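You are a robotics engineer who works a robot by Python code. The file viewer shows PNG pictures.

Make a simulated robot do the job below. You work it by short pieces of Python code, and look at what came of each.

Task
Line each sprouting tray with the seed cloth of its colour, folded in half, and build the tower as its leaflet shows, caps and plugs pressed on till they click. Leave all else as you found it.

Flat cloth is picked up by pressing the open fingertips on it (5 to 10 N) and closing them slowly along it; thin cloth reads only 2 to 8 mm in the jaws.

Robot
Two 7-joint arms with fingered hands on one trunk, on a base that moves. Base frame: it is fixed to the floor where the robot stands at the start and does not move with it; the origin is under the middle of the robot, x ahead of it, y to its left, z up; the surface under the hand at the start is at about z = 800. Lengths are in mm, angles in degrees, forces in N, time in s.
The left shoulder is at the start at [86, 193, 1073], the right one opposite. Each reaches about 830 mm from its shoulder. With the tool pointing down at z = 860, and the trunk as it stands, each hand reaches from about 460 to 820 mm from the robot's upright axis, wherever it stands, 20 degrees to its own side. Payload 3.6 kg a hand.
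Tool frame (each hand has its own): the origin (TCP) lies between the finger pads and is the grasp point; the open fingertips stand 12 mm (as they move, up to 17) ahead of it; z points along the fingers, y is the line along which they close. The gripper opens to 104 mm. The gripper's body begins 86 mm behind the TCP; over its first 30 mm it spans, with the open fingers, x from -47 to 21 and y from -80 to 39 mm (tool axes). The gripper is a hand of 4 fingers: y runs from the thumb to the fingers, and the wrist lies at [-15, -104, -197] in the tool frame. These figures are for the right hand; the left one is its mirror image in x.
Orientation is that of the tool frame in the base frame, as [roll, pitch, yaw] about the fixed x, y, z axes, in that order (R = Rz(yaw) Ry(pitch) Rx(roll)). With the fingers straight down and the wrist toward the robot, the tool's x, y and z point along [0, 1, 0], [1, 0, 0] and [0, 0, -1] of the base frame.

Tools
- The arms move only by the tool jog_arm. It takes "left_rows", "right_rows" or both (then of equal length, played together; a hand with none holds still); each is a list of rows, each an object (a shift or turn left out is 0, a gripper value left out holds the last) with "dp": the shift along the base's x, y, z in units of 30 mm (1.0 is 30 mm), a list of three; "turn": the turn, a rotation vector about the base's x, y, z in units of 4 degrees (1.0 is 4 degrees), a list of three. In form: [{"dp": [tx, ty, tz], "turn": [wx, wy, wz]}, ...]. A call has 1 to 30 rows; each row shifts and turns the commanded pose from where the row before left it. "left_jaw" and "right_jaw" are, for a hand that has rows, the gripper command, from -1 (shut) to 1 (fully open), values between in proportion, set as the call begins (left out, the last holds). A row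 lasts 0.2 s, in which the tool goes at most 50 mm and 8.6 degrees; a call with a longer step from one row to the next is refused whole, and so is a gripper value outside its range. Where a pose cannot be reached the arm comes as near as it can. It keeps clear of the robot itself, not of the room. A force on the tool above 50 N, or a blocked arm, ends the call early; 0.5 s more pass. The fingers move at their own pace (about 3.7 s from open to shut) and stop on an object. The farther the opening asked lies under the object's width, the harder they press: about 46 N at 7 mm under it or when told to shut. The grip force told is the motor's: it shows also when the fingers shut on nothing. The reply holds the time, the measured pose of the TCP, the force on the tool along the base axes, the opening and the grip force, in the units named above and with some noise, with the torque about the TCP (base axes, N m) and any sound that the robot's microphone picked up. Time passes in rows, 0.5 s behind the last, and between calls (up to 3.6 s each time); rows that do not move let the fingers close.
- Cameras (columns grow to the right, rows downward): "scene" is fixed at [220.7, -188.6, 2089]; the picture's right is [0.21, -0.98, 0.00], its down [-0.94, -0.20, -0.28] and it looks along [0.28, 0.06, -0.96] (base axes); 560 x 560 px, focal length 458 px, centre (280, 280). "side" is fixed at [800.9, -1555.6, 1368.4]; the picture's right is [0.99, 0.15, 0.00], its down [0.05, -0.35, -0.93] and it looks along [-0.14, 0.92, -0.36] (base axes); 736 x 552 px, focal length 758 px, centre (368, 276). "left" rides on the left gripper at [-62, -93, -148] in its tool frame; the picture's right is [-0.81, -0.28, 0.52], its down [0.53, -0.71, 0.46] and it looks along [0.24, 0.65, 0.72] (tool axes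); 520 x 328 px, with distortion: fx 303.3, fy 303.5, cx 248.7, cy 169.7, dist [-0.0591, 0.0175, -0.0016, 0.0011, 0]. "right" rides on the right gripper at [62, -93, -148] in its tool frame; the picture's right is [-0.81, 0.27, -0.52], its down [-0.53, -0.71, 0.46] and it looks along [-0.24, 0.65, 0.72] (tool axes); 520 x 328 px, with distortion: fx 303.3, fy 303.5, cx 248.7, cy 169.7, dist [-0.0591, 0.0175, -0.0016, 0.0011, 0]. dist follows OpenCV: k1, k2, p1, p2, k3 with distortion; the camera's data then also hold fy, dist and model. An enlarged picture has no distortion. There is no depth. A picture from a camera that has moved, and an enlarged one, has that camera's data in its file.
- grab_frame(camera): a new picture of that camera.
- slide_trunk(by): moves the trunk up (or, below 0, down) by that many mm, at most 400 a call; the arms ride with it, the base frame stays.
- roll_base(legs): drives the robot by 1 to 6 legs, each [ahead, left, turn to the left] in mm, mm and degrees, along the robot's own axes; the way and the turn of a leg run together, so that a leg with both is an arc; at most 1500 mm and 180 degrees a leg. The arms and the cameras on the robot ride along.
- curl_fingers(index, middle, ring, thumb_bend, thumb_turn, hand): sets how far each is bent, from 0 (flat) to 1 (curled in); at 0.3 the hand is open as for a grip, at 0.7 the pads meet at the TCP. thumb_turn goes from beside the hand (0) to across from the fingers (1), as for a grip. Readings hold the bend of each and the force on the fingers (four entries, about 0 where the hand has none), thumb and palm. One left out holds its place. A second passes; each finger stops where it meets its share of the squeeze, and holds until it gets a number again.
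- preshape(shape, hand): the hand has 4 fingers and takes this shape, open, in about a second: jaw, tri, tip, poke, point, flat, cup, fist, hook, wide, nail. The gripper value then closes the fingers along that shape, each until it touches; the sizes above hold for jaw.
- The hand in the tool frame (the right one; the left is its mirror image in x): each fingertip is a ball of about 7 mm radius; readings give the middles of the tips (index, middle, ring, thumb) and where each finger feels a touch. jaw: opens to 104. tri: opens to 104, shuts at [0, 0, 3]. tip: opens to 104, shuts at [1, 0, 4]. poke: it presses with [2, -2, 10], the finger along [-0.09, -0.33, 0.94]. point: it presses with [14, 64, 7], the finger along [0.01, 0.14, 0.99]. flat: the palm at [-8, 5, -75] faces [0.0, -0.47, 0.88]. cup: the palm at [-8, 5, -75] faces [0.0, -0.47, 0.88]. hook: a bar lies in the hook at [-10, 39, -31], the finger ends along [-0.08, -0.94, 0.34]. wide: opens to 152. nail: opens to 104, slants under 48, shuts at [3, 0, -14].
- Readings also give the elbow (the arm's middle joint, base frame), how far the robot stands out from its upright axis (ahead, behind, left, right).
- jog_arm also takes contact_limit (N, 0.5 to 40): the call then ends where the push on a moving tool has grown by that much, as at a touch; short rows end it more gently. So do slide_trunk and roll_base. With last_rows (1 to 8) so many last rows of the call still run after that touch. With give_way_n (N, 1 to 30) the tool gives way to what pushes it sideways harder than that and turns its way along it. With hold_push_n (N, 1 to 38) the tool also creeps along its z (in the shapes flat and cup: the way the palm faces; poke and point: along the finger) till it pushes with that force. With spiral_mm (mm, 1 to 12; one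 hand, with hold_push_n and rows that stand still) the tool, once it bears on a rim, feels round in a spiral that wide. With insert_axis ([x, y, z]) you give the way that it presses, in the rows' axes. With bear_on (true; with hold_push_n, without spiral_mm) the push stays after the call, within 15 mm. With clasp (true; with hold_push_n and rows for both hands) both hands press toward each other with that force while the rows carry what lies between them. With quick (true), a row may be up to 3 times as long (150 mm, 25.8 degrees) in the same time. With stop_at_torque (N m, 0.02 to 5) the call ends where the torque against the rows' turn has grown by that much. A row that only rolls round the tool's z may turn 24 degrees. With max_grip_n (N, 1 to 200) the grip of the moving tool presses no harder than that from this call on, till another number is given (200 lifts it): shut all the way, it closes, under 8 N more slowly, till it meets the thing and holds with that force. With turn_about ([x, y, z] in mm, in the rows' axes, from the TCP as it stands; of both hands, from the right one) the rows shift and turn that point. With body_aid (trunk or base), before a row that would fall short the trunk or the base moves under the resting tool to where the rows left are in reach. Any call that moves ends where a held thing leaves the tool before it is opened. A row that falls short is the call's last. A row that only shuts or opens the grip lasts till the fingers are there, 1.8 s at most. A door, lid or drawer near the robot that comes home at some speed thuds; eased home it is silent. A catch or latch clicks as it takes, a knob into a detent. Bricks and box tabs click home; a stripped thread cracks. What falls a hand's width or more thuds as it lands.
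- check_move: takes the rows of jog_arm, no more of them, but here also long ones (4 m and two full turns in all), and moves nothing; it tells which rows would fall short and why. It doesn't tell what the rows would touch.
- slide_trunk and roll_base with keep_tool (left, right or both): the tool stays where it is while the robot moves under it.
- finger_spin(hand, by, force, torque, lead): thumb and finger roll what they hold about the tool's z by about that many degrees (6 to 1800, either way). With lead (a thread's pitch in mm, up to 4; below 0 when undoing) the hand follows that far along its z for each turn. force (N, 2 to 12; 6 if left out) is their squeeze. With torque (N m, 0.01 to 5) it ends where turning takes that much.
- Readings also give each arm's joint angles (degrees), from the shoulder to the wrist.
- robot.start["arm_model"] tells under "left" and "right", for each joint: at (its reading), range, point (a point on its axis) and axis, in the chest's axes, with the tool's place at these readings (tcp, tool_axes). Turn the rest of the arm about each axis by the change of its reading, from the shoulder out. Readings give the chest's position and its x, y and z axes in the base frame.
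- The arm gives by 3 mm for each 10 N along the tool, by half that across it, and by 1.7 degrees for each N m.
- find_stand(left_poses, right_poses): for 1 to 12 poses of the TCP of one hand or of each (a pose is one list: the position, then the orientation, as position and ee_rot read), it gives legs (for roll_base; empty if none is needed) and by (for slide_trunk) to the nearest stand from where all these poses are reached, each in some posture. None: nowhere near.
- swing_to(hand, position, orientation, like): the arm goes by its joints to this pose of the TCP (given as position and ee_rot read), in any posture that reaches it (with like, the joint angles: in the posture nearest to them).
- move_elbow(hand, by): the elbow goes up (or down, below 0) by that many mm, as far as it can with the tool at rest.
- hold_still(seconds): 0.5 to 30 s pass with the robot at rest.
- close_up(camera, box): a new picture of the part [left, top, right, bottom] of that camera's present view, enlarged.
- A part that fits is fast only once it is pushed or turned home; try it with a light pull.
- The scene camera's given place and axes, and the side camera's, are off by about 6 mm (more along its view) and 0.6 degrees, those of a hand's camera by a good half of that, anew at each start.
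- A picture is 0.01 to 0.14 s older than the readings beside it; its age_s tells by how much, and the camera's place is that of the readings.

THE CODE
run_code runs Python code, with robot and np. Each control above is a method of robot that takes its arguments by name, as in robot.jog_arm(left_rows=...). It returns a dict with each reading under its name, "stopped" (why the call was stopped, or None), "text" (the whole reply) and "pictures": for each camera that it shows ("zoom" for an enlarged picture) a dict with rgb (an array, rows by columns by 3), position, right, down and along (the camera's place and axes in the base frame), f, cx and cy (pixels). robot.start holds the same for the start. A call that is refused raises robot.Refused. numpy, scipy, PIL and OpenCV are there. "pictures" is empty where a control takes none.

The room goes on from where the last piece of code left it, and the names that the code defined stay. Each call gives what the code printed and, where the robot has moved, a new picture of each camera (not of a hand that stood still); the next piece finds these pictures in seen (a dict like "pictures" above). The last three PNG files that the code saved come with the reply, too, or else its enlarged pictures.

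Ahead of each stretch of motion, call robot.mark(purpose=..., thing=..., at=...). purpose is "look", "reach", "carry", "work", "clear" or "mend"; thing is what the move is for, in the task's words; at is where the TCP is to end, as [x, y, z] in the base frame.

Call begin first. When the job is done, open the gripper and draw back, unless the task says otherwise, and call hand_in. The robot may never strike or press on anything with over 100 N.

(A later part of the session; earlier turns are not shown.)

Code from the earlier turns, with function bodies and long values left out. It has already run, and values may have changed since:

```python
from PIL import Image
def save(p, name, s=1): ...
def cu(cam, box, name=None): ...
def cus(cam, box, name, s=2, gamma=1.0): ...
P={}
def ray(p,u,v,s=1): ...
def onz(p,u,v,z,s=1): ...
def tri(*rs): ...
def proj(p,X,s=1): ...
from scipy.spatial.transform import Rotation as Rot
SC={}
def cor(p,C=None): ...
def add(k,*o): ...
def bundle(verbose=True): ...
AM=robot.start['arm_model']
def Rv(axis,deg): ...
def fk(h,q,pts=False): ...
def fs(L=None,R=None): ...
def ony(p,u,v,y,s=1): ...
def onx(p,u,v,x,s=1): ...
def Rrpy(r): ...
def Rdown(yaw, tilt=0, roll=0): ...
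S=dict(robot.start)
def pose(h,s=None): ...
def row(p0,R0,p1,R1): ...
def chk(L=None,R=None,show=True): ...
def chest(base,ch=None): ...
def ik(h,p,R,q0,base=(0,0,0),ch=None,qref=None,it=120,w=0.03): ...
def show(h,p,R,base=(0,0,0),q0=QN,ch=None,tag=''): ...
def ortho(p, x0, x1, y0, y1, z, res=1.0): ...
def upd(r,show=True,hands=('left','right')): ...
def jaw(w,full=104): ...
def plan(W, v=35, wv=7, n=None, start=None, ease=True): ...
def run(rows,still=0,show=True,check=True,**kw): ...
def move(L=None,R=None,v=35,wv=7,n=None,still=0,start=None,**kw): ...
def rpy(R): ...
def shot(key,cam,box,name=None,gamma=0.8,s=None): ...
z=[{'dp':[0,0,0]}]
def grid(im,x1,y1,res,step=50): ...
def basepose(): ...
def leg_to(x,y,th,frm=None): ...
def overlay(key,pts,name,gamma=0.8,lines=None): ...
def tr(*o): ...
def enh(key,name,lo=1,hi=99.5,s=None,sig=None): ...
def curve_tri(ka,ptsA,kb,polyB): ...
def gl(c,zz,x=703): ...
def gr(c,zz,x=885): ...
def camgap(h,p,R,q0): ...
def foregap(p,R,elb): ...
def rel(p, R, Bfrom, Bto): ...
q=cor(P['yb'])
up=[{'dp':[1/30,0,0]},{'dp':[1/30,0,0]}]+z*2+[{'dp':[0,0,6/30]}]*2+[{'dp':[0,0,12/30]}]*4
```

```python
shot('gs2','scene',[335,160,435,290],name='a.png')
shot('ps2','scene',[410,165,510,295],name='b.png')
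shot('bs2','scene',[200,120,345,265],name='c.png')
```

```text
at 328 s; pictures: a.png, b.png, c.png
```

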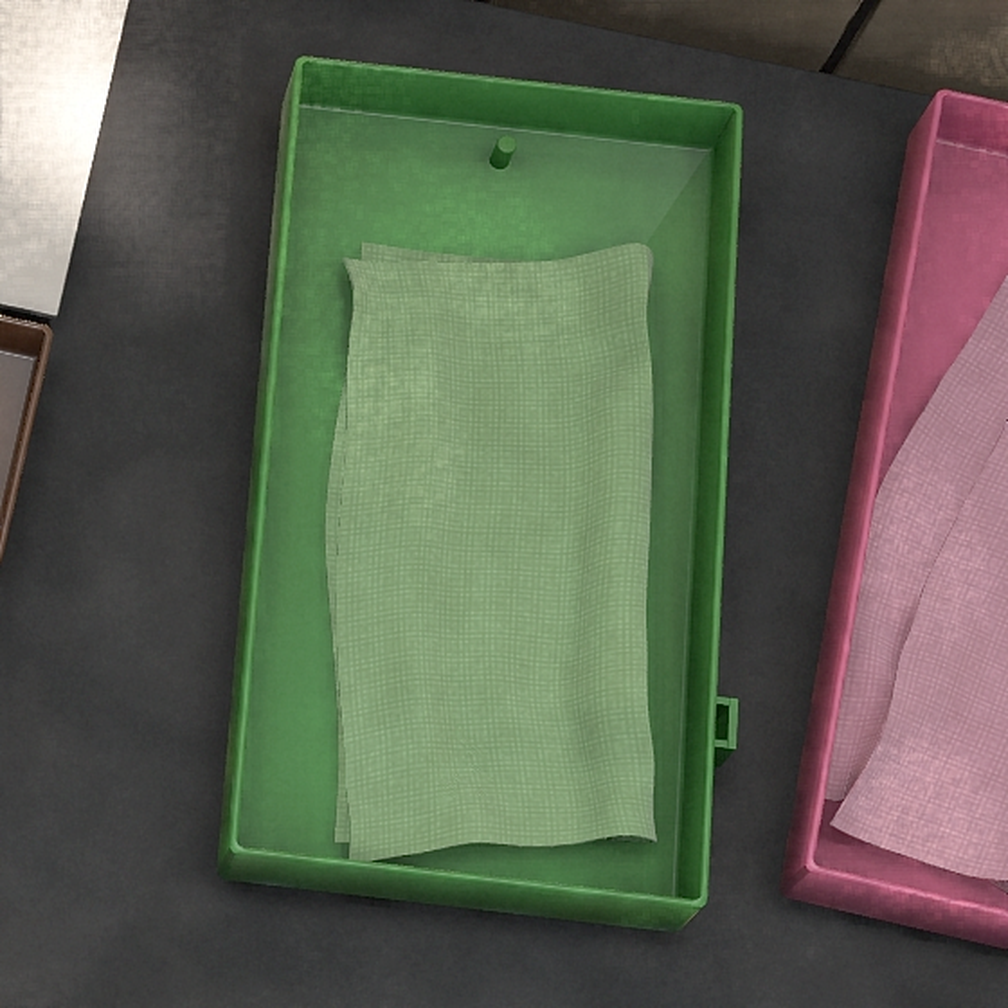

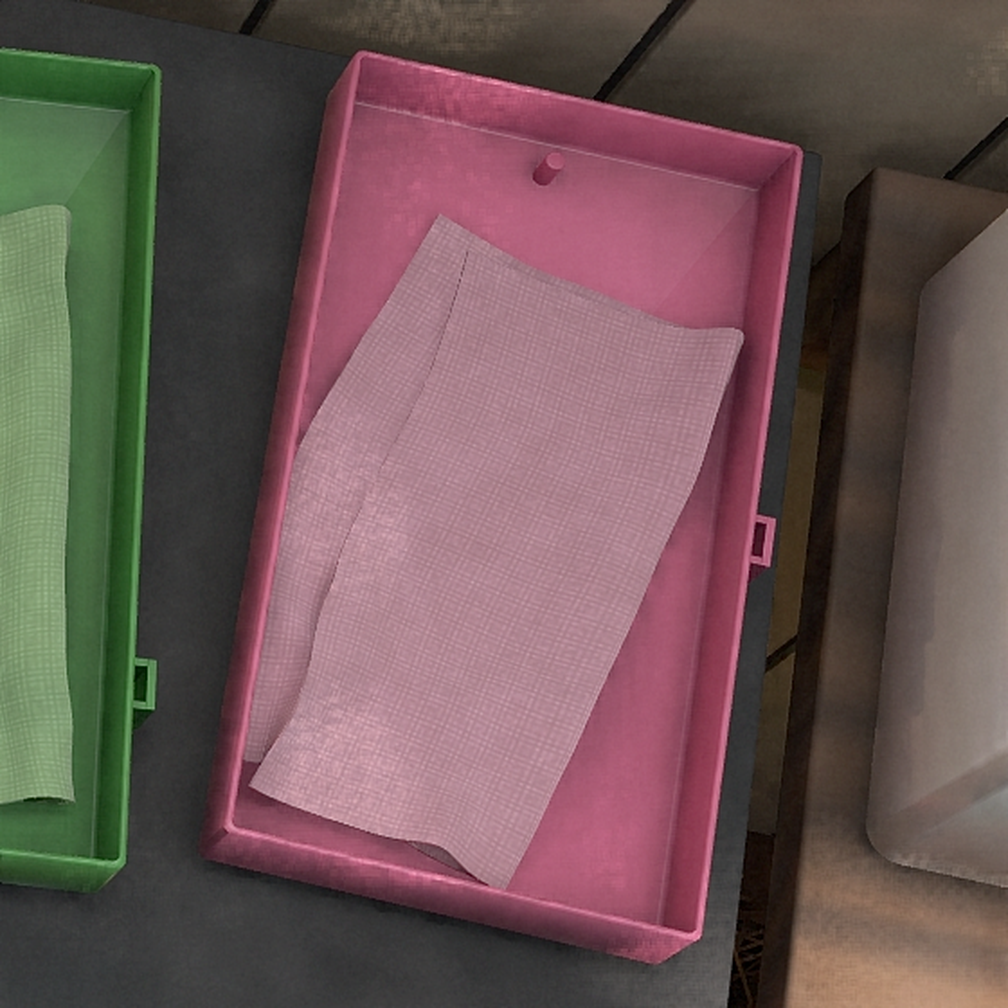

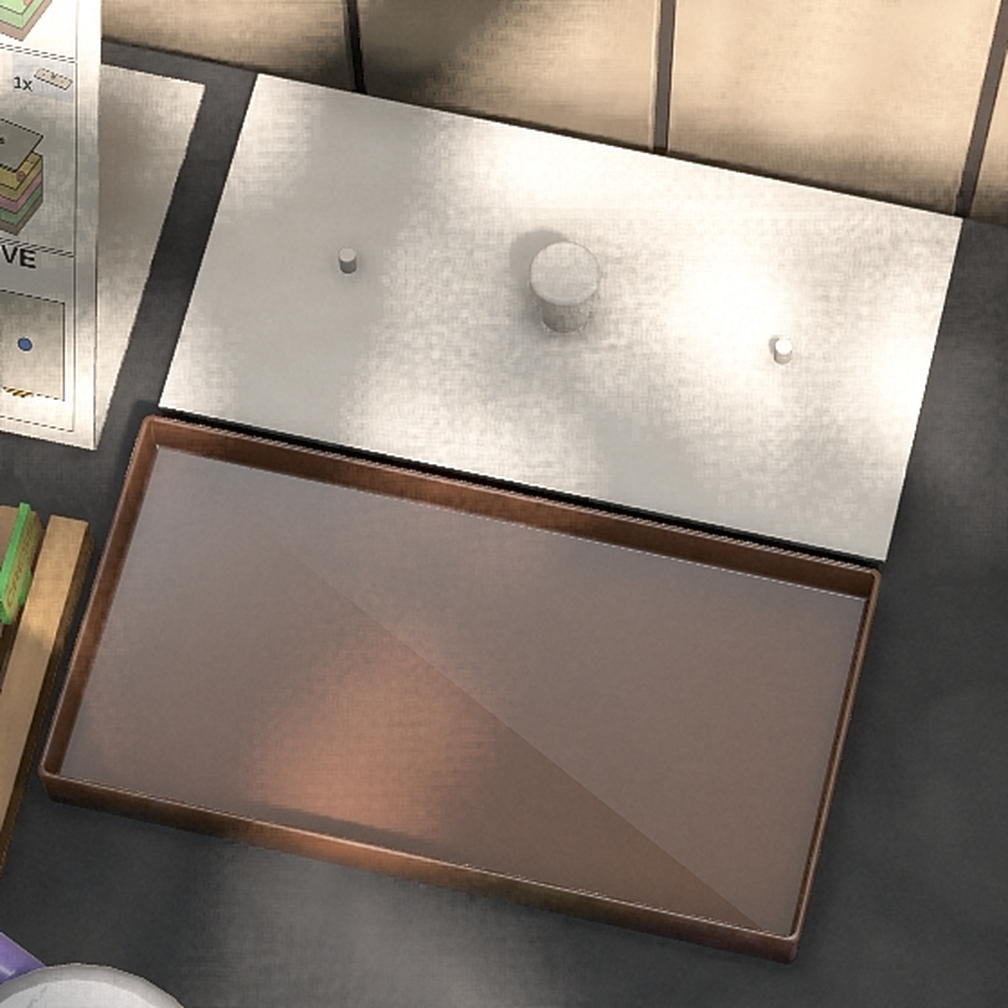

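```python
def rectfit(key,pts,zz):
    X=np.array([onz(cor(P[key]),u,v,zz,SC[key]) for u,v in pts])[:,:2]
    c=X.mean(0); e=[X[(i+1)%4]-X[i] for i in range(4)]; L=[np.linalg.norm(a) for a in e]
    ang=[(np.degrees(np.arctan2(a[1],a[0]))+45)%90-45 for a in e]
    print(key,'c',c.round(1),'len',np.round(L,1),'ang',np.round(ang,2),'mean %.2f'%np.average(ang,weights=np.square(L))); print(X.round(1).tolist())
    return c,np.average(ang,weights=np.square(L))
gc,ga=rectfit('gs2',[(298,56),(743,104),(706,907),(228,850)],841)
pc,pa=rectfit('ps2',[(358,51),(803,147),(699,940),(222,829)],841)
bc,ba=rectfit('bs2',[(146,414),(882,571),(800,942),(38,773)],829.5)
print('peg g',onz(cor(P['gs2']),506,145,824,1.8),'peg p',onz(cor(P['ps2']),554,161,824,1.8))
print('pocket g',onz(cor(P['gs2']),727,722,837,1.8),'pocket p',onz(cor(P['ps2']),762,540,837,1.8))
lc,la=rectfit('bs2',[(258,73),(963,218),(885,561),(159,406)],810.6)
hp=P['hp']; Image.fromarray(np.asarray(hp['rgb'])).save('a.png'); print(hp.get('cam'),hp['position'],hp['f'])
```

```text
gs2 c [ 814.4 -373.7] len [173.9 329.6 174.7 329. ] ang [4.6 4.5 4.4 4.4] mean 4.49
[[971.5, -274.2], [985.5, -447.6], [657.0, -473.7], [643.5, -299.5]]
ps2 c [ 839.6 -601.2] len [173.3 328.6 174.3 328.4] ang [-2.3 -2.5 -2.4 -2.7] mean -2.53
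[[1007.2, -522.0], [1000.2, -695.2], [671.8, -680.9], [679.1, -506.8]]
bs2 c [761.3 -34. ] len [328.8 173.6 329.5 173.5] ang [-1.7 -1.4 -1.7 -1.6] mean -1.62
[[852.8, 128.2], [843.3, -200.5], [669.8, -196.4], [679.4, 132.9]]
peg g [ 959.3 -361.8  824. ] peg p [ 985.1 -607.   824. ]
pocket g [ 731.3 -473.4  837. ] pocket p [ 834.7 -693.4  837. ]
bs2 c [950.  -38.9] len [330.2 175.1 329.5 175. ] ang [-1.7 -1.7 -1.7 -1.4] mean -1.65
[[1042.3, 123.8], [1032.7, -206.3], [857.7, -201.2], [867.4, 128.2]]
side [  800.9 -1555.6  1368.4] 3219.9
at 328 s; pictures: a.png
```

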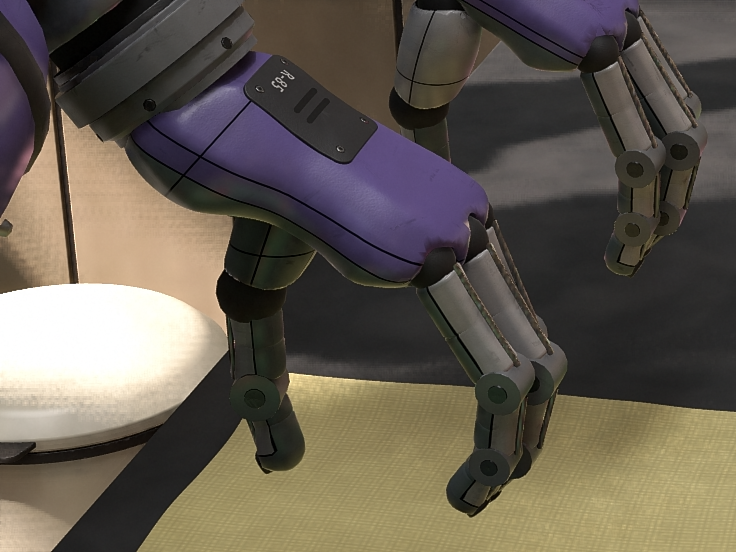

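```python
def tray_hands(c,th,ztcp,gl=(-163,40,90),gr=(100,-85,180)):
    Rz=Rv([0,0,1],th)
    return [(Rz@[g[0],g[1],0]+[c[0],c[1],ztcp],Rdown(th+g[2])) for g in (gl,gr)]
def cg(h,p,R,s):
    sx=1 if h=='right' else -1
    w=np.array(p)+R@np.array([-15*sx,-104,-197]); cm=np.array(p)+R@np.array([62*sx,-93,-148]); u=s['elbow']-w; u/=np.linalg.norm(u); d=cm-w
    return round(d@u),round(np.linalg.norm(d-(d@u)*u))
QL=np.array([120,45,-85,100,70,-70,50.]); QR=np.array([100,40,-60,100,50,-95,30.])
for Bs in [(200,-330,15),(200,-330,25),(230,-300,10),(230,-300,20),(180,-380,25),(250,-280,0),(280,-280,10)]:
    print(Bs)
    for ur in (60,100):
        (pl,Rl),(pr,Rr)=tray_hands(gc,ga,831,gr=(ur,-85,180))
        s=show('right',pr,Rr,Bs,q0=QR); print('      cam',cg('right',pr,Rr,s))
    s=show('left',pl,Rl,Bs,q0=QL); print('      cam',cg('left',pl,Rl,s))
print('place')
for Bs in [(100,-100,0),(150,-100,0),(200,-150,10),(150,-60,-10),(230,-200,15)]:
    print(Bs)
    (pl,Rl),(pr,Rr)=tray_hands(bc,ba-90,855)
    s=show('right',pr,Rr,Bs,q0=QR); print('      cam',cg('right',pr,Rr,s))
    s=show('left',pl,Rl,Bs,q0=QL); print('      cam',cg('left',pl,Rl,s))
```

```text
(200, -330, 15)
 right [ 881. -454.  831.] q [105.  39. -50.  45.  97. -90. -78.] err 0.0 0.0 marg 25 d 576 elb [ 619. -602. 1005.]
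      cam (80, 46)
 right [ 921. -451.  831.] q [ 119.   21.  -45.    2.   82.  -93. -100.] err 13.4 0.7 marg 0 d 601 elb [ 646. -507. 1068.]
      cam (70, 59)
 left [ 649. -347.  831.] q [122.   3. -96. 113.  49. -91. 101.] err 0.0 0.0 marg 24 d 382 elb [ 538.  -52. 1056.]
      cam (-81, 44)
(200, -330, 25)
 right [ 881. -454.  831.] q [ 95.  57. -45.  58. 102. -88. -74.] err 0.0 0.0 marg 27 d 553 elb [ 623. -621.  999.]
      cam (79, 47)
 right [ 921. -451.  831.] q [106.  45. -46.  33.  94. -93. -86.] err 0.0 0.0 marg 22 d 592 elb [ 655. -559. 1019.]
      cam (79, 47)
 left [ 649. -347.  831.] q [120.  -8. -95. 105.  48. -89.  93.] err 0.0 0.0 marg 15 d 413 elb [ 502.  -54. 1045.]
      cam (-80, 45)
(230, -300, 10)
 right [ 881. -454.  831.] q [103.  40. -53.  53.  99. -90. -76.] err 0.0 0.0 marg 25 d 563 elb [ 621. -611.  999.]
      cam (80, 46)
 right [ 921. -451.  831.] q [114.  23. -46.  16.  86. -94. -94.] err 0.0 0.0 marg 14 d 602 elb [ 656. -525. 1041.]
      cam (75, 53)
 left [ 649. -347.  831.] q [125.   2. -99. 118.  52. -95. 111.] err 0.0 0.0 marg 20 d 361 elb [ 593.  -58. 1072.]
      cam (-79, 48)
(230, -300, 20)
 right [ 881. -454.  831.] q [ 94.  57. -46.  64. 103. -88. -73.] err 0.0 0.0 marg 27 d 539 elb [ 625. -627.  996.]
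      cam (79, 47)
 right [ 921. -451.  831.] q [103.  47. -49.  44.  99. -92. -82.] err 0.0 0.0 marg 23 d 578 elb [ 656. -578. 1008.]
      cam (80, 45)
 left [ 649. -347.  831.] q [122.  -8. -97. 110.  50. -93. 104.] err 0.0 0.0 marg 15 d 392 elb [ 556.  -52. 1060.]
      cam (-80, 45)
(180, -380, 25)
 right [ 881. -454.  831.] q [100.  48. -47.  51.  97. -88. -73.] err 0.0 0.0 marg 27 d 567 elb [ 624. -627. 1000.]
      cam (78, 48)
 right [ 921. -451.  831.] q [117.  31. -41.   7.  81. -92. -95.] err 3.6 0.3 marg 5 d 602 elb [ 652. -529. 1058.]
      cam (72, 57)
 left [ 649. -347.  831.] q [118.   1. -93. 106.  46. -86.  87.] err 0.0 0.0 marg 24 d 407 elb [ 469.  -60. 1038.]
      cam (-79, 46)
(250, -280, 0)
 right [ 881. -454.  831.] q [107.  27. -55.  46.  97. -91. -79.] err 0.0 0.0 marg 24 d 576 elb [ 618. -592. 1005.]
      cam (80, 45)
 right [ 921. -451.  831.] q [ 119.    8.  -49.    2.   85.  -94. -101.] err 12.4 0.6 marg 0 d 601 elb [ 649. -496. 1066.]
      cam (70, 59)
 left [ 649. -347.  831.] q [ 128.    7. -102.  125.   56.  -99.  123.] err 0.0 0.0 marg 16 d 330 elb [ 649.  -77. 1089.]
      cam (-73, 56)
(280, -280, 10)
 right [ 881. -454.  831.] q [ 96.  51. -51.  73. 103. -87. -69.] err 0.0 0.0 marg 28 d 518 elb [ 632. -647.  989.]
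      cam (78, 49)
 right [ 921. -451.  831.] q [102.  43. -53.  57. 101. -90. -76.] err 0.0 0.0 marg 25 d 556 elb [ 661. -608.  998.]
      cam (80, 45)
 left [ 649. -347.  831.] q [ 128.   -5. -101.  122.   56.  -98.  122.] err 0.0 0.0 marg 17 d 342 elb [ 644.  -75. 1088.]
      cam (-74, 55)
place
(100, -100, 0)
 right [ 674. -132.  855.] q [113.  28. -80. 105.  46. -88.  76.] err 0.0 0.0 marg 27 d 411 elb [ 471. -414. 1022.]
      cam (-71, 58)
 left [806. 128. 855.] q [117.  20. -54.  19.  91. -96. -92.] err 46.9 2.1 marg 17 d 601 elb [ 487.  177. 1055.]
      cam (77, 50)
(150, -100, 0)
 right [ 674. -132.  855.] q [116.  31. -85. 117.  47. -92.  85.] err 0.0 0.0 marg 23 d 365 elb [ 516. -428. 1034.]
      cam (-75, 54)
 left [806. 128. 855.] q [119.  18. -56.  11.  94. -97. -97.] err 0.9 0.1 marg 9 d 603 elb [ 541.  165. 1062.]
      cam (75, 52)
(200, -150, 10)
 right [ 674. -132.  855.] q [122.  35. -92. 129.  51. -99. 104.] err 0.0 0.0 marg 15 d 310 elb [ 614. -429. 1060.]
      cam (-75, 53)
 left [806. 128. 855.] q [117.  17. -61.  23.  99. -98. -94.] err 0.0 0.0 marg 17 d 600 elb [ 540.  173. 1047.]
      cam (78, 48)
(150, -60, -10)
 right [ 674. -132.  855.] q [114.  24. -82. 111.  46. -88.  76.] err 0.0 0.0 marg 27 d 387 elb [ 472. -415. 1024.]
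      cam (-71, 58)
 left [806. 128. 855.] q [109.  43. -59.  50. 105. -90. -77.] err 0.0 0.0 marg 25 d 568 elb [ 538.  267. 1023.]
      cam (80, 45)
(230, -200, 15)
 right [ 674. -132.  855.] q [ 127.   29.  -97.  131.   55. -102.  117.] err 0.0 0.0 marg 13 d 302 elb [ 673. -412. 1083.]
      cam (-72, 58)
 left [806. 128. 855.] q [ 120.   11.  -61.   11.   97. -102. -104.] err 0.5 0.1 marg 9 d 603 elb [ 554.  124. 1062.]
      cam (73, 55)
at 328 s; pictures: none, as the robot has not moved
```

```python
def tray_hands(c,th,ztcp,gl=(-163,40,90,15),gr=(100,-85,180,-15)):
    Rz=Rv([0,0,1],th)
    return [(Rz@[g[0],g[1],0]+[c[0],c[1],ztcp],Rdown(th+g[2],0,g[3])) for g in (gl,gr)]
print(tray_hands(gc,ga,828)[1][1][:,2],tray_hands(bc,ba-90,828)[0][1][:,2],S['trunk travel left (down, up)'])
def sh(h,pR,Bs,q0,tag=''):
    s=ik(h,pR[0],pR[1],q0,Bs,None,qref=q0)
    print(tag,h[0],np.round(pR[0]),'q',s['q'].round().astype(int).tolist(),'err %.1f marg %.0f d %.0f'%(s['err'],s['marg'],s['d']),'elb',s['elbow'].round().astype(int).tolist(),'cam',cg(h,pR[0],pR[1],s)); return s
for Bs in [(200,-220,0),(200,-180,0),(180,-220,0),(230,-200,0),(200,-220,5)]:
    print(Bs)
    for c,th,zz in [(gc,ga,828),(bc,ba-90,852)]:
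        L_,R_=tray_hands(c,th,zz)
        sh('left',L_,Bs,QL); sh('right',R_,Bs,QR)
```

```text
[ 0.3  0.  -1. ] [ 0.3 -0.  -1. ] [-302.0, 234.0]
(200, -220, 0)
 l [ 649. -347.  828.] q [130, -11, -104, 94, 64, -99, 105] err 0.0 marg 12 d 451 elb [586, -114, 1098] cam (-73, 55)
 r [ 921. -451.  828.] q [111, 20, -39, 21, 80, -87, -105] err 23.4 marg 19 d 600 elb [584, -501, 1028] cam (61, 69)
 l [806. 128. 852.] q [102, 53, -53, 58, 106, -86, -95] err 0.0 marg 29 d 552 elb [486, 206, 1012] cam (70, 59)
 r [ 674. -132.  852.] q [131, -2, -101, 100, 61, -100, 98] err 0.0 marg 15 d 429 elb [596, -375, 1102] cam (-72, 57)
(200, -180, 0)
 l [ 649. -347.  828.] q [128, -18, -102, 85, 63, -100, 102] err 0.0 marg 5 d 484 elb [574, -110, 1085] cam (-72, 57)
 r [ 921. -451.  828.] q [111, 24, -40, 22, 82, -89, -108] err 33.5 marg 20 d 600 elb [577, -481, 1029] cam (61, 69)
 l [806. 128. 852.] q [101, 52, -54, 66, 105, -82, -88] err 0.0 marg 33 d 535 elb [486, 245, 1006] cam (70, 59)
 r [ 674. -132.  852.] q [131, 6, -101, 108, 60, -100, 99] err 0.0 marg 15 d 400 elb [598, -374, 1105] cam (-72, 57)
(180, -220, 0)
 l [ 649. -347.  828.] q [129, -10, -103, 91, 62, -99, 101] err 0.0 marg 13 d 463 elb [568, -111, 1091] cam (-74, 55)
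 r [ 921. -451.  828.] q [113, 19, -40, 19, 80, -87, -106] err 41.2 marg 17 d 601 elb [566, -496, 1034] cam (60, 70)
 l [806. 128. 852.] q [106, 47, -54, 49, 104, -88, -98] err 0.0 marg 27 d 570 elb [488, 187, 1017] cam (69, 61)
 r [ 674. -132.  852.] q [129, -1, -99, 97, 59, -99, 94] err 0.0 marg 16 d 443 elb [577, -377, 1094] cam (-71, 58)
(230, -200, 0)
 l [ 649. -347.  828.] q [131, -16, -104, 94, 67, -101, 109] err 0.0 marg 7 d 451 elb [608, -119, 1101] cam (-72, 57)
 r [ 921. -451.  828.] q [112, 22, -42, 19, 85, -88, -109] err 0.0 marg 17 d 601 elb [611, -492, 1032] cam (60, 70)
 l [806. 128. 852.] q [97, 59, -52, 73, 108, -82, -88] err 0.0 marg 33 d 516 elb [486, 248, 1007] cam (70, 60)
 r [ 674. -132.  852.] q [133, 1, -102, 109, 64, -101, 105] err 0.0 marg 14 d 394 elb [625, -367, 1116] cam (-72, 57)
(200, -220, 5)
 l [ 649. -347.  828.] q [128, -16, -102, 90, 62, -99, 101] err 0.0 marg 7 d 466 elb [569, -110, 1088] cam (-73, 56)
 r [ 921. -451.  828.] q [112, 25, -39, 19, 82, -88, -107] err 9.7 marg 17 d 601 elb [599, -496, 1032] cam (60, 70)
 l [806. 128. 852.] q [106, 44, -55, 52, 104, -87, -97] err 0.0 marg 28 d 564 elb [487, 197, 1014] cam (70, 60)
 r [ 674. -132.  852.] q [132, 4, -102, 105, 63, -100, 102] err 0.0 marg 15 d 412 elb [612, -371, 1109] cam (-72, 57)
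at 328 s; pictures: none, as the robot has not moved
```

```python
def segd(a,b,c,d):
    t=np.linspace(0,1,12)[:,None]; A=a+t*(b-a); C=c+t*(d-c); return np.linalg.norm(A[:,None]-C[None],axis=2).min()
def caps(h,pR,s,Bs):
    sx=1 if h=='right' else -1; p,R=pR; p=np.array(p,float)
    c,Rc=chest(Bs,None); shd=c+Rc@np.array(AM[h]['point'][1])
    w=p+R@np.array([-15*sx,-104,-197]); cm=p+R@np.array([62*sx,-93,-148]); pa=p+R@np.array([-12*sx,10,-80])
    return {'up':(shd,s['elbow'],50),'fore':(s['elbow'],w,58),'palm':(w,pa,42),'fing':(pa,p,35),'cam':(cm,cm,20)}
def armgap(L_,R_,sl,sr,Bs):
    A=caps('left',L_,sl,Bs); C=caps('right',R_,sr,Bs)
    return min((round(segd(a[0],a[1],c[0],c[1])-a[2]-c[2]),ka,kc) for ka,a in A.items() for kc,c in C.items())
def both(L_,R_,Bs,ql=QL,qr=QR):
    sl=sh('left',L_,Bs,ql); sr=sh('right',R_,Bs,qr); print('     gap',armgap(L_,R_,sl,sr,Bs)); return sl['q'],sr['q']
GL=(-163,40,90,15); GR=(70,-85,180,-15)
for Bs in [(220,-310,8),(220,-340,5),(200,-360,10)]:
    print(Bs); both(*tray_hands(gc,ga,828,GL,GR),Bs)
print('place')
for Bs in [(170,-110,0),(180,-140,0),(160,-120,5),(170,-90,-5)]:
    print(Bs); both(*tray_hands(bc,ba-90,852,GL,GR),Bs)
```

```text
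(220, -310, 8)
 l [ 649. -347.  828.] q [132, -5, -105, 110, 62, -98, 107] err 0.0 marg 17 d 394 elb [590, -118, 1107] cam (-75, 54)
 r [ 891. -453.  828.] q [97, 40, -46, 65, 92, -79, -78] err 0.0 marg 36 d 537 elb [588, -640, 975] cam (68, 61)
     gap (86, 'fore', 'up')
(220, -340, 5)
 l [ 649. -347.  828.] q [133, 4, -107, 117, 61, -99, 109] err 0.0 marg 16 d 363 elb [599, -121, 1112] cam (-75, 54)
 r [ 891. -453.  828.] q [99, 33, -49, 62, 89, -78, -76] err 0.0 marg 37 d 543 elb [592, -651, 975] cam (67, 63)
     gap (107, 'cam', 'up')
(200, -360, 10)
 l [ 649. -347.  828.] q [130, 3, -104, 113, 57, -97, 101] err 0.0 marg 18 d 382 elb [561, -112, 1099] cam (-75, 52)
 r [ 891. -453.  828.] q [99, 35, -47, 61, 89, -77, -76] err 0.0 marg 38 d 547 elb [592, -653, 976] cam (67, 63)
     gap (111, 'cam', 'up')
place
(170, -110, 0)
 l [806. 128. 852.] q [104, 43, -56, 65, 101, -79, -82] err 0.0 marg 36 d 538 elb [490, 279, 1003] cam (69, 61)
 r [ 674. -102.  852.] q [128, 14, -99, 109, 56, -99, 91] err 0.0 marg 16 d 397 elb [566, -348, 1090] cam (-71, 58)
     gap (155, 'palm', 'palm')
(180, -140, 0)
 l [806. 128. 852.] q [103, 47, -55, 65, 103, -81, -85] err 0.0 marg 34 d 538 elb [488, 264, 1004] cam (70, 60)
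 r [ 674. -102.  852.] q [129, 8, -100, 106, 58, -99, 94] err 0.0 marg 16 d 408 elb [578, -347, 1096] cam (-72, 58)
     gap (155, 'palm', 'palm')
(160, -120, 5)
 l [806. 128. 852.] q [108, 32, -56, 52, 99, -82, -88] err 0.0 marg 33 d 565 elb [486, 248, 1010] cam (69, 60)
 r [ 674. -102.  852.] q [128, 18, -99, 110, 56, -99, 92] err 0.0 marg 16 d 393 elb [573, -348, 1090] cam (-71, 59)
     gap (155, 'palm', 'palm')
(170, -90, -5)
 l [806. 128. 852.] q [100, 51, -54, 72, 102, -77, -78] err 0.0 marg 38 d 519 elb [495, 303, 1001] cam (68, 62)
 r [ 674. -102.  852.] q [127, 11, -98, 107, 54, -98, 88] err 0.0 marg 17 d 403 elb [547, -348, 1084] cam (-70, 59)
     gap (155, 'palm', 'palm')
at 328 s; pictures: none, as the robot has not moved
```

```python
def slerp(Ra,Rb,t): return Rot.from_rotvec(Rot.from_matrix(Rb@Ra.T).as_rotvec()*t).as_matrix()@Ra
def lerp(A,B_,t): return ((1-t)*np.array(A[0],float)+t*np.array(B_[0],float),slerp(A[1],B_[1],t))
def simpath(Ls,Rs,Bs,verbose=False,ql=None,qr=None):
    ql=np.array(S['left_joint angles']) if ql is None else ql; qr=np.array(S['right_joint angles']) if qr is None else qr
    for L_,R_ in zip(Ls,Rs):
        sl=ik('left',L_[0],L_[1],ql,Bs,None,qref=ql); sr=ik('right',R_[0],R_[1],qr,Bs,None,qref=qr); ql,qr=sl['q'],sr['q']
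        print('L',np.round(L_[0]).tolist(),ql.round().astype(int).tolist(),'e%.0f'%sl['err'],'R',np.round(R_[0]).tolist(),qr.round().astype(int).tolist(),'e%.0f'%sr['err'],armgap(L_,R_,sl,sr,Bs),'elb',sl['elbow'].round().astype(int).tolist(),sr['elbow'].round().astype(int).tolist())
    return ql,qr
B0=basepose(); Bp=(215,-330,5)
L_,R_=tray_hands(gc,ga,905,GL,GR)
Lt=rel(*L_,B0,Bp); Rt=rel(*R_,B0,Bp)
l0,r0=pose('left'),pose('right')
Ls=[lerp(l0,Lt,t) for t in (0.15,0.4,0.7,1)]; Rs=[lerp(r0,Rt,t) for t in (0.3,0.58,0.82,1)]
simpath(Ls,Rs,B0); r=chk(Ls,Rs)
```

```text
L [616.0, 423.0, 906.0] [116, 52, -72, 90, 73, -66, 27] e0 R [670.0, 231.0, 906.0] [120, 17, -80, 84, 52, -75, 50] e0 (91, 'cam', 'cam') elb [240, 533, 1050] [495, -105, 1057]
L [577.0, 329.0, 906.0] [117, 48, -75, 110, 59, -79, 52] e0 R [698.0, 152.0, 905.0] [113, 31, -68, 87, 67, -65, 4] e0 (131, 'cam', 'cam') elb [262, 519, 1052] [485, -184, 1027]
L [531.0, 215.0, 905.0] [130, 31, -91, 120, 59, -93, 81] e0 R [721.0, 84.0, 905.0] [109, 36, -58, 76, 86, -70, -41] e0 (131, 'palm', 'palm') elb [331, 457, 1103] [476, -210, 1016]
L [484.0, 101.0, 905.0] [143, 4, -100, 115, 73, -99, 104] e0 R [739.0, 34.0, 905.0] [111, 35, -56, 61, 97, -81, -73] e0 (94, 'cam', 'up') elb [381, 322, 1169] [479, -206, 1027]
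every row is in reach
left fingertips at the last pose, as now bent (base frame): [[500.0, 100.0, 899.0], [496.0, 116.0, 903.0], [492.0, 131.0, 912.0], [468.0, 98.0, 902.0]]
right fingertips at the last pose, as now bent (base frame): [[731.0, 47.0, 899.0], [747.0, 51.0, 904.0], [762.0, 56.0, 912.0], [744.0, 18.0, 902.0]]
at 328 s; pictures: scene, side
```

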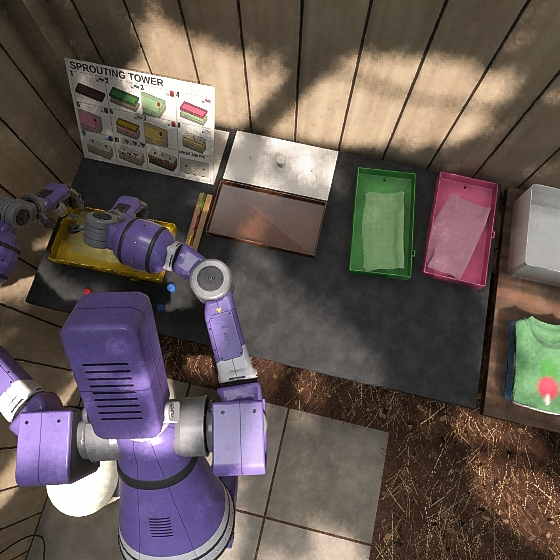

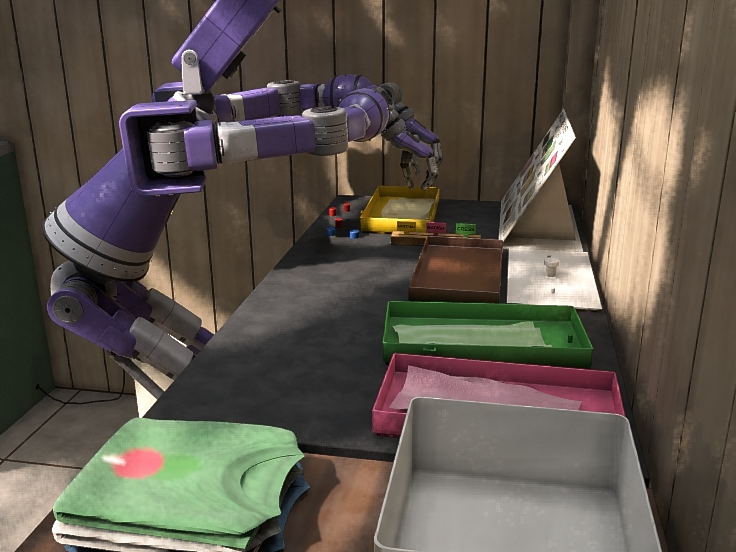

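```python
robot.mark(purpose='reach',thing='green sprouting tray',at=[649,-347,828])
r=move(L=Ls,R=Rs,v=42,wv=8,left_jaw=jaw(20),right_jaw=jaw(20))
if not r['stopped']:
    r=upd(robot.roll_base(legs=[leg_to(*Bp)]))
def traypts(c,th,zr,key=None):
    Rz=Rv([0,0,1],th); a,b=164.2,86.5
    return np.array([Rz@[u,v,0]+[c[0],c[1],zr] for u,v in [(a,b),(a,-b),(-a,-b),(-a,b),(a,b)]])
def dense(L,n=12): return np.concatenate([np.linspace(L[i],L[i+1],n) for i in range(len(L)-1)])
def ov(key,Ls,name,gamma=0.7,pts=None):
    q=cor(P[key]); out=[]
    for L in Ls:
        D=dense(L,30); ok=(D-q['position'])@q['along']>30
        seg=[]
        for X,o in zip(D,ok):
            if o: seg.append(X)
            elif seg: out.append(np.array(seg)); seg=[]
        if len(seg)>1: out.append(np.array(seg))
    overlay(key,pts or {},name,gamma,[s for s in out if len(s)>1])
shot('l1','left',[150,60,520,328]); shot('r1','right',[0,60,370,328])
ov('l1',[traypts(gc,ga,841)],'b.png'); ov('r1',[traypts(gc,ga,841)],'c.png')
shot('gd','side',[350,220,620,400],name='a.png')
```

```text
left [483.8 101.1 904.7] [179.8 -14.8 103.6] F [ 0.5 -0.2  0.5] T [0.01, 0.1, 0.03] w 19.0 g 0.1 ff [0.0, 0.1, 0.1, 0.0, 0.0, 0.0] q [140, 4, -98, 116, 71, -102, 104] elb [386.0, 325.0, 1157.0]
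right [739.4  34.1 904.3] [-179.9   14.8 -166.3] F [ 0.3 -0.9 -0.3] T [0.12, 0.04, 0.02] w 20.2 g 0.0 ff [0.0, 0.0, 0.0, 0.1, 0.1, 0.0] q [120, 39, -76, 61, 112, -73, -75] elb [481.0, -219.0, 1060.0]
t 332.2 base [52.7, 50.7, 13.9] chest [122.2, 67.4, 1084.0] stopped None
  >> left joints allow a turn about the tool's z of [210.0, -90.0]
  >> right joints allow a turn about the tool's z of [220.0, -40.0]
  >> stops so far 2
left [ 651.6 -343.8  904.7] [179.8 -14.7  94.9] F [ 0.3 -0.1  0. ] T [0.01, 0.04, 0.02] w 19.0 g 0.0 ff [0.0, 0.0, 0.1, 0.0, 0.0, 0.1] q [140, 4, -98, 116, 71, -102, 104] elb [589.0, -108.0, 1157.0]
right [ 893.9 -449.2  904.2] [-179.8   14.8 -175. ] F [-0.3 -0.7  0.2] T [0.06, -0.03, 0.0] w 20.2 g 0.0 ff [0.0, 0.0, 0.1, 0.0, 0.1, 0.0] q [120, 39, -76, 61, 111, -73, -75] elb [600.0, -660.0, 1060.0]
t 336.3 base [220.1, -326.0, 5.5] chest [289.2, -322.2, 1084.0] stopped None
  >> stops so far 2
at 336 s; pictures: scene, right, left, side, b.png, c.png, a.png
```

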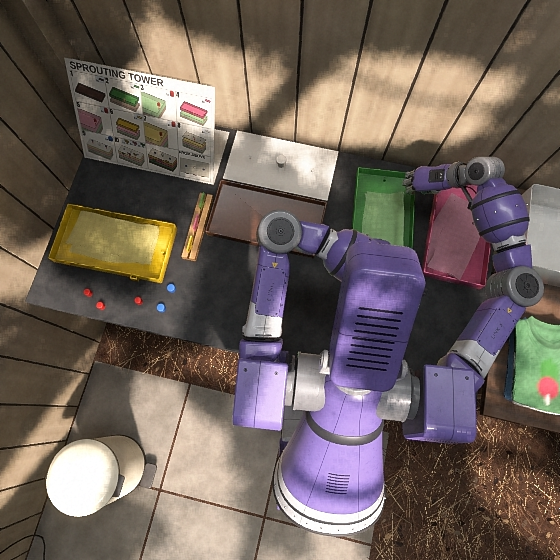

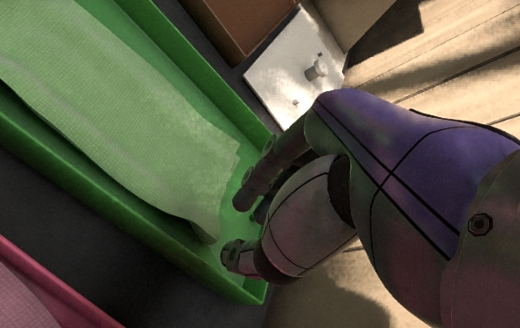

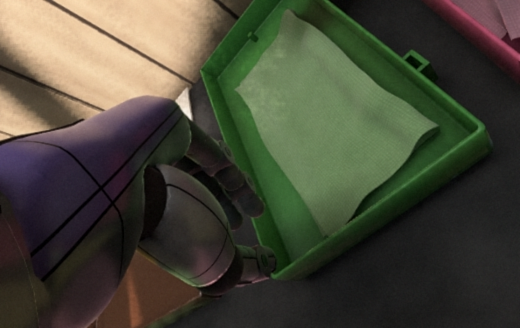

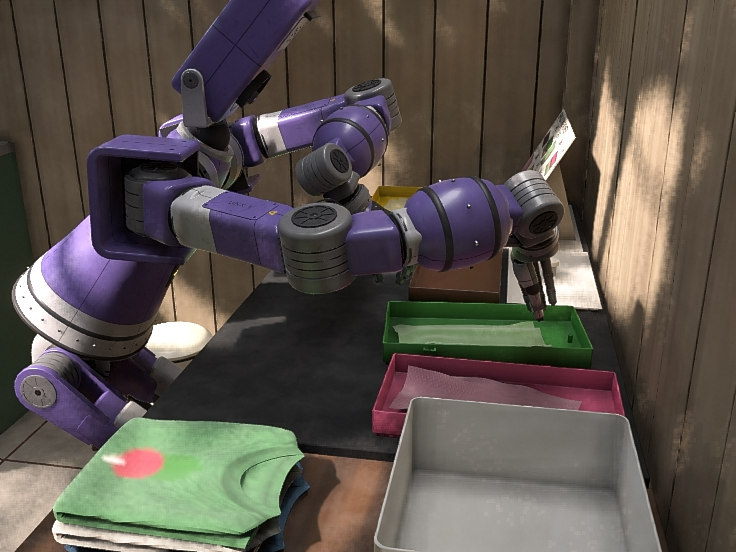

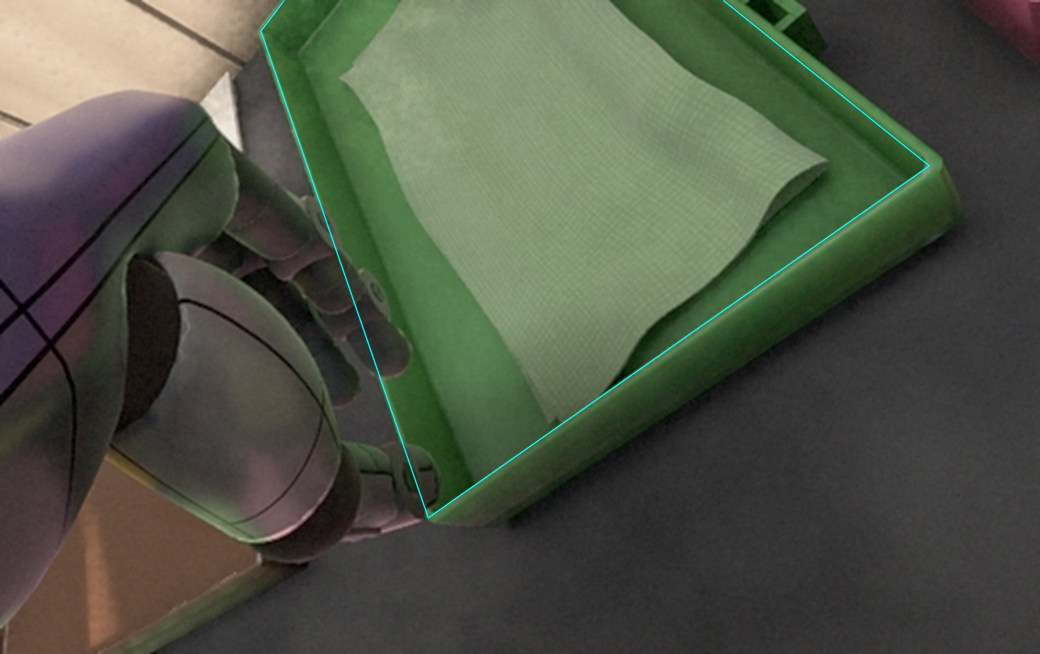

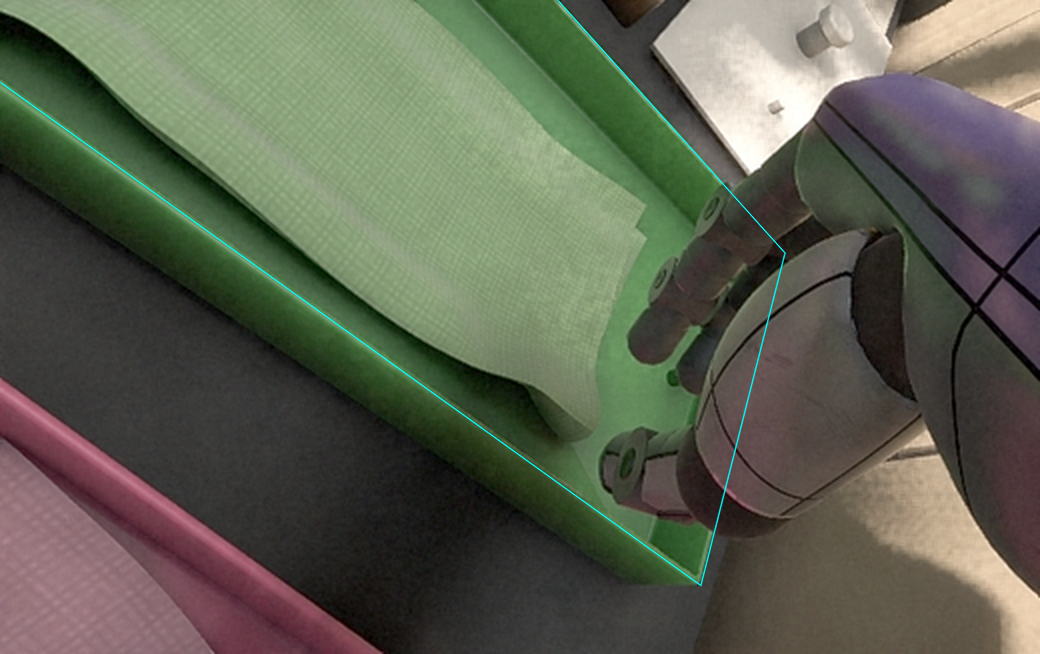

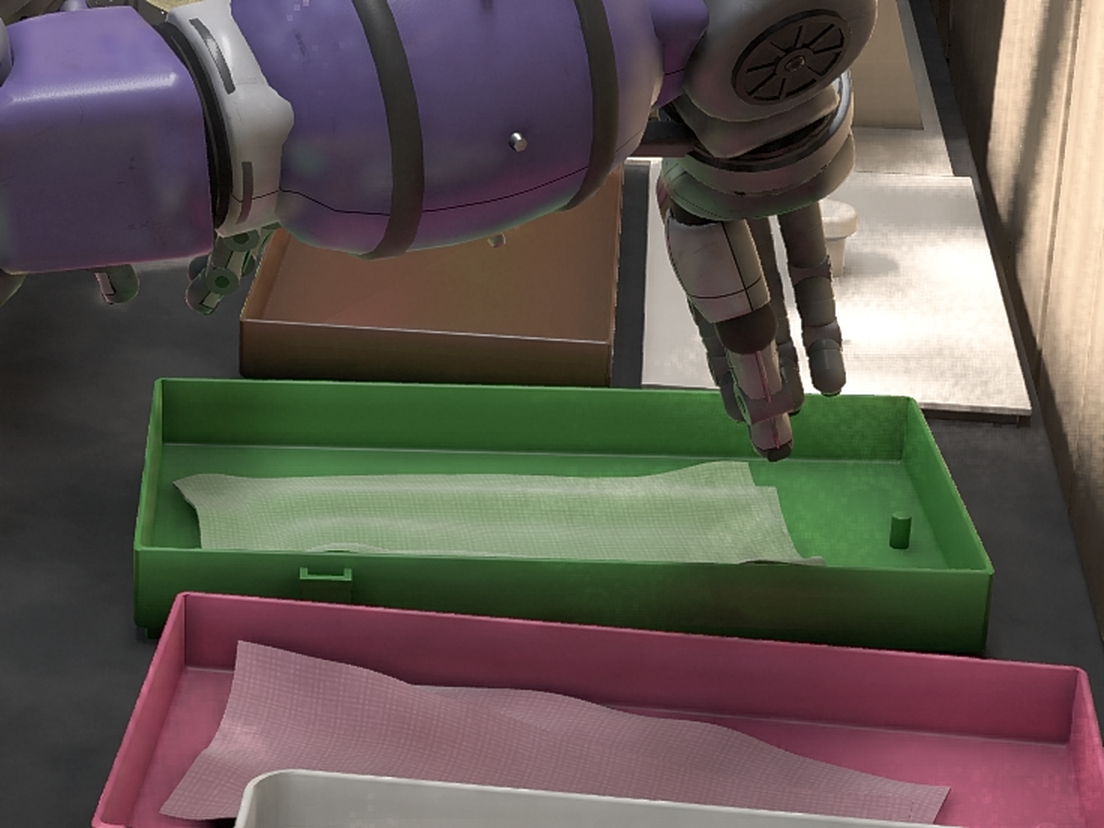

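```python
def tloc(X,c,th): return (Rv([0,0,1],-th)@(np.array(X)-[c[0],c[1],0])).round(1)
for k,o in dict(nearTop=[('gd',174,483),('gs2',351,861)],farFold=[('gd',822,560),('gs2',648,247),('r1',585,438)],farTop=[('gd',776,487),('gs2',344,259),('r1',648,238)]).items():
    X,e=tr(*o); print(k,X,e,tloc(X,gc,ga))
print('L corners',onz(cor(P['l1']),940,163,841,2),onz(cor(P['l1']),427,522,841,2),onz(cor(P['l1']),261,31,841,2))
print('R corner',onz(cor(P['r1']),703,584,841,2),onz(cor(P['r1']),0,88,841,2),tloc(onz(cor(P['r1']),0,88,841,2),gc,ga),tloc(onz(cor(P['r1']),703,584,841,2),gc,ga))
print([tloc(onz(cor(P['l1']),u,v,841,2),gc,ga) for u,v in [(940,163),(427,522),(261,31)]])
print(S['left_fingertips'],S['right_fingertips'])
```

```text
nearTop [ 657.3 -347.9  813.2] [0.6 0.6] [-154.6   38.   813.2]
farFold [ 922.7 -423.1  829.2] [2.2 2.  3.5] [104.1 -57.7 829.2]
farTop [ 911.3 -308.7  808.3] [2.6 4.8 3.1] [101.7  57.2 808.3]
L corners [ 656.5 -474.7  841. ] [ 642.7 -299.5  841. ] [ 970.3 -275.1  841. ]
R corner [ 985.9 -446.1  841. ] [ 742.1 -467.3  841. ] [-79.3 -87.6 841. ] [165.4 -85.6 841. ]
[array([-165.3,  -88.3,  841. ]), array([-165.4,   87.5,  841. ]), array([163.2,  86.2, 841. ])]
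[[-5.7, 17.8, 3.6], [11.4, 16.6, 3.7], [27.2, 17.8, 0.0], [-0.1, -17.7, 2.7]] [[6.0, 17.4, 4.1], [-11.1, 16.5, 3.9], [-27.8, 18.0, -0.2], [-0.6, -17.7, 2.6]]
at 336 s; pictures: none, as the robot has not moved
```

```python
GL=(-163.6,40,90,15); GR=(70,-84.9,180,-15)
L1,R1=tray_hands(gc,ga,860,GL,GR); L2,R2=tray_hands(gc,ga,829,GL,GR)
r=move(L=[L1,L2],R=[R1,R2],v=22)
f=[np.linalg.norm(S[h+'_wrist_force']) for h in('left','right')]
if not r['stopped'] and max(f)<3:
    r=upd(robot.jog_arm(left_rows=z*5,right_rows=z*5,left_jaw=-1,right_jaw=-1,max_grip_n=25))
    print(S['left_fingertips'],S['right_fingertips']); print(S.get('left_touch'),S.get('right_touch'))
shot('l1','left',[150,60,520,328]); shot('r1','right',[0,60,370,328])
ov('l1',[traypts(gc,ga,841)],'b.png'); ov('r1',[traypts(gc,ga,841)],'c.png')
shot('gd','side',[350,220,620,400],name='a.png')
```

```text
left [ 648.  -347.6  828.2] [179.9 -14.8  94.3] F [ 0.4 -0.1  0.3] T [0.0, 0.07, 0.02] w 19.0 g 0.1 ff [0.0, 0.1, 0.1, 0.0, 0.0, 0.0] q [133, 1, -106, 115, 62, -98, 109] elb [598.0, -121.0, 1113.0]
right [ 890.9 -454.   828.5] [-179.9   14.7 -175.6] F [ 0.3 -0.8  0.1] T [0.09, 0.05, 0.04] w 20.2 g 0.0 ff [0.0, 0.1, 0.0, 0.1, 0.1, 0.1] q [111, 39, -75, 62, 109, -67, -79] elb [593.0, -665.0, 1022.0]
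t 337.9 base [220.2, -326.2, 5.5] chest [289.3, -322.8, 1084.0] stopped None
  >> left joints allow a turn about the tool's z of [210.0, -70.0]
  >> right joints allow a turn about the tool's z of [230.0, -40.0]
  >> stops so far 2
left [ 647.9 -347.4  828.3] [179.9 -14.9  94.1] F [-0.6  0.5  0.3] T [0.02, 0.07, -0.06] w 0.0 g 24.7 ff [12.8, 6.2, 3.5, 0.0, 23.2, 0.0] q [133, 1, -106, 115, 62, -98, 109] elb [598.0, -121.0, 1113.0]
right [ 891.2 -454.2  828.6] [-179.8   14.8 -175.2] F [ 0.9 -1.4  0.1] T [0.04, -0.01, 0.17] w 0.0 g 24.7 ff [11.3, 7.2, 5.0, 0.0, 24.1, 0.0] q [111, 39, -75, 62, 109, -67, -79] elb [594.0, -664.0, 1022.0]
t 340.1 base [220.2, -326.3, 5.5] chest [289.4, -322.9, 1083.9] stopped None
  >> left_mean force [0.48, -0.05, 0.44]
  >> left_touch [[-5.0, 2.2, 4.4], [10.2, 1.9, 2.9], [27.4, 2.6, 0.3], [0.2, -1.4, 2.4]]
  >> right_mean force [0.3, -0.85, 0.05]
  >> right_touch [[5.2, 1.2, 3.0], [-10.8, 1.3, 4.1], [-27.9, 0.8, 1.5], [-0.9, -1.9, 3.3]]
  >> left joints allow a turn about the tool's z of [210.0, -70.0]
  >> right joints allow a turn about the tool's z of [230.0, -40.0]
  >> stops so far 2
[[-5.6, 5.8, 4.2], [9.6, 7.1, 3.1], [27.3, 6.8, 0.5], [0.6, -5.6, 2.8]] [[5.3, 5.0, 3.3], [-10.9, 5.3, 4.5], [-28.4, 5.5, 1.3], [-0.3, -7.2, 3.3]]
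[[-5.0, 2.2, 4.4], [10.2, 1.9, 2.9], [27.4, 2.6, 0.3], [0.2, -1.4, 2.4]] [[5.2, 1.2, 3.0], [-10.8, 1.3, 4.1], [-27.9, 0.8, 1.5], [-0.9, -1.9, 3.3]]
at 340 s; pictures: scene, right, left, side, b.png, c.png, a.png
```

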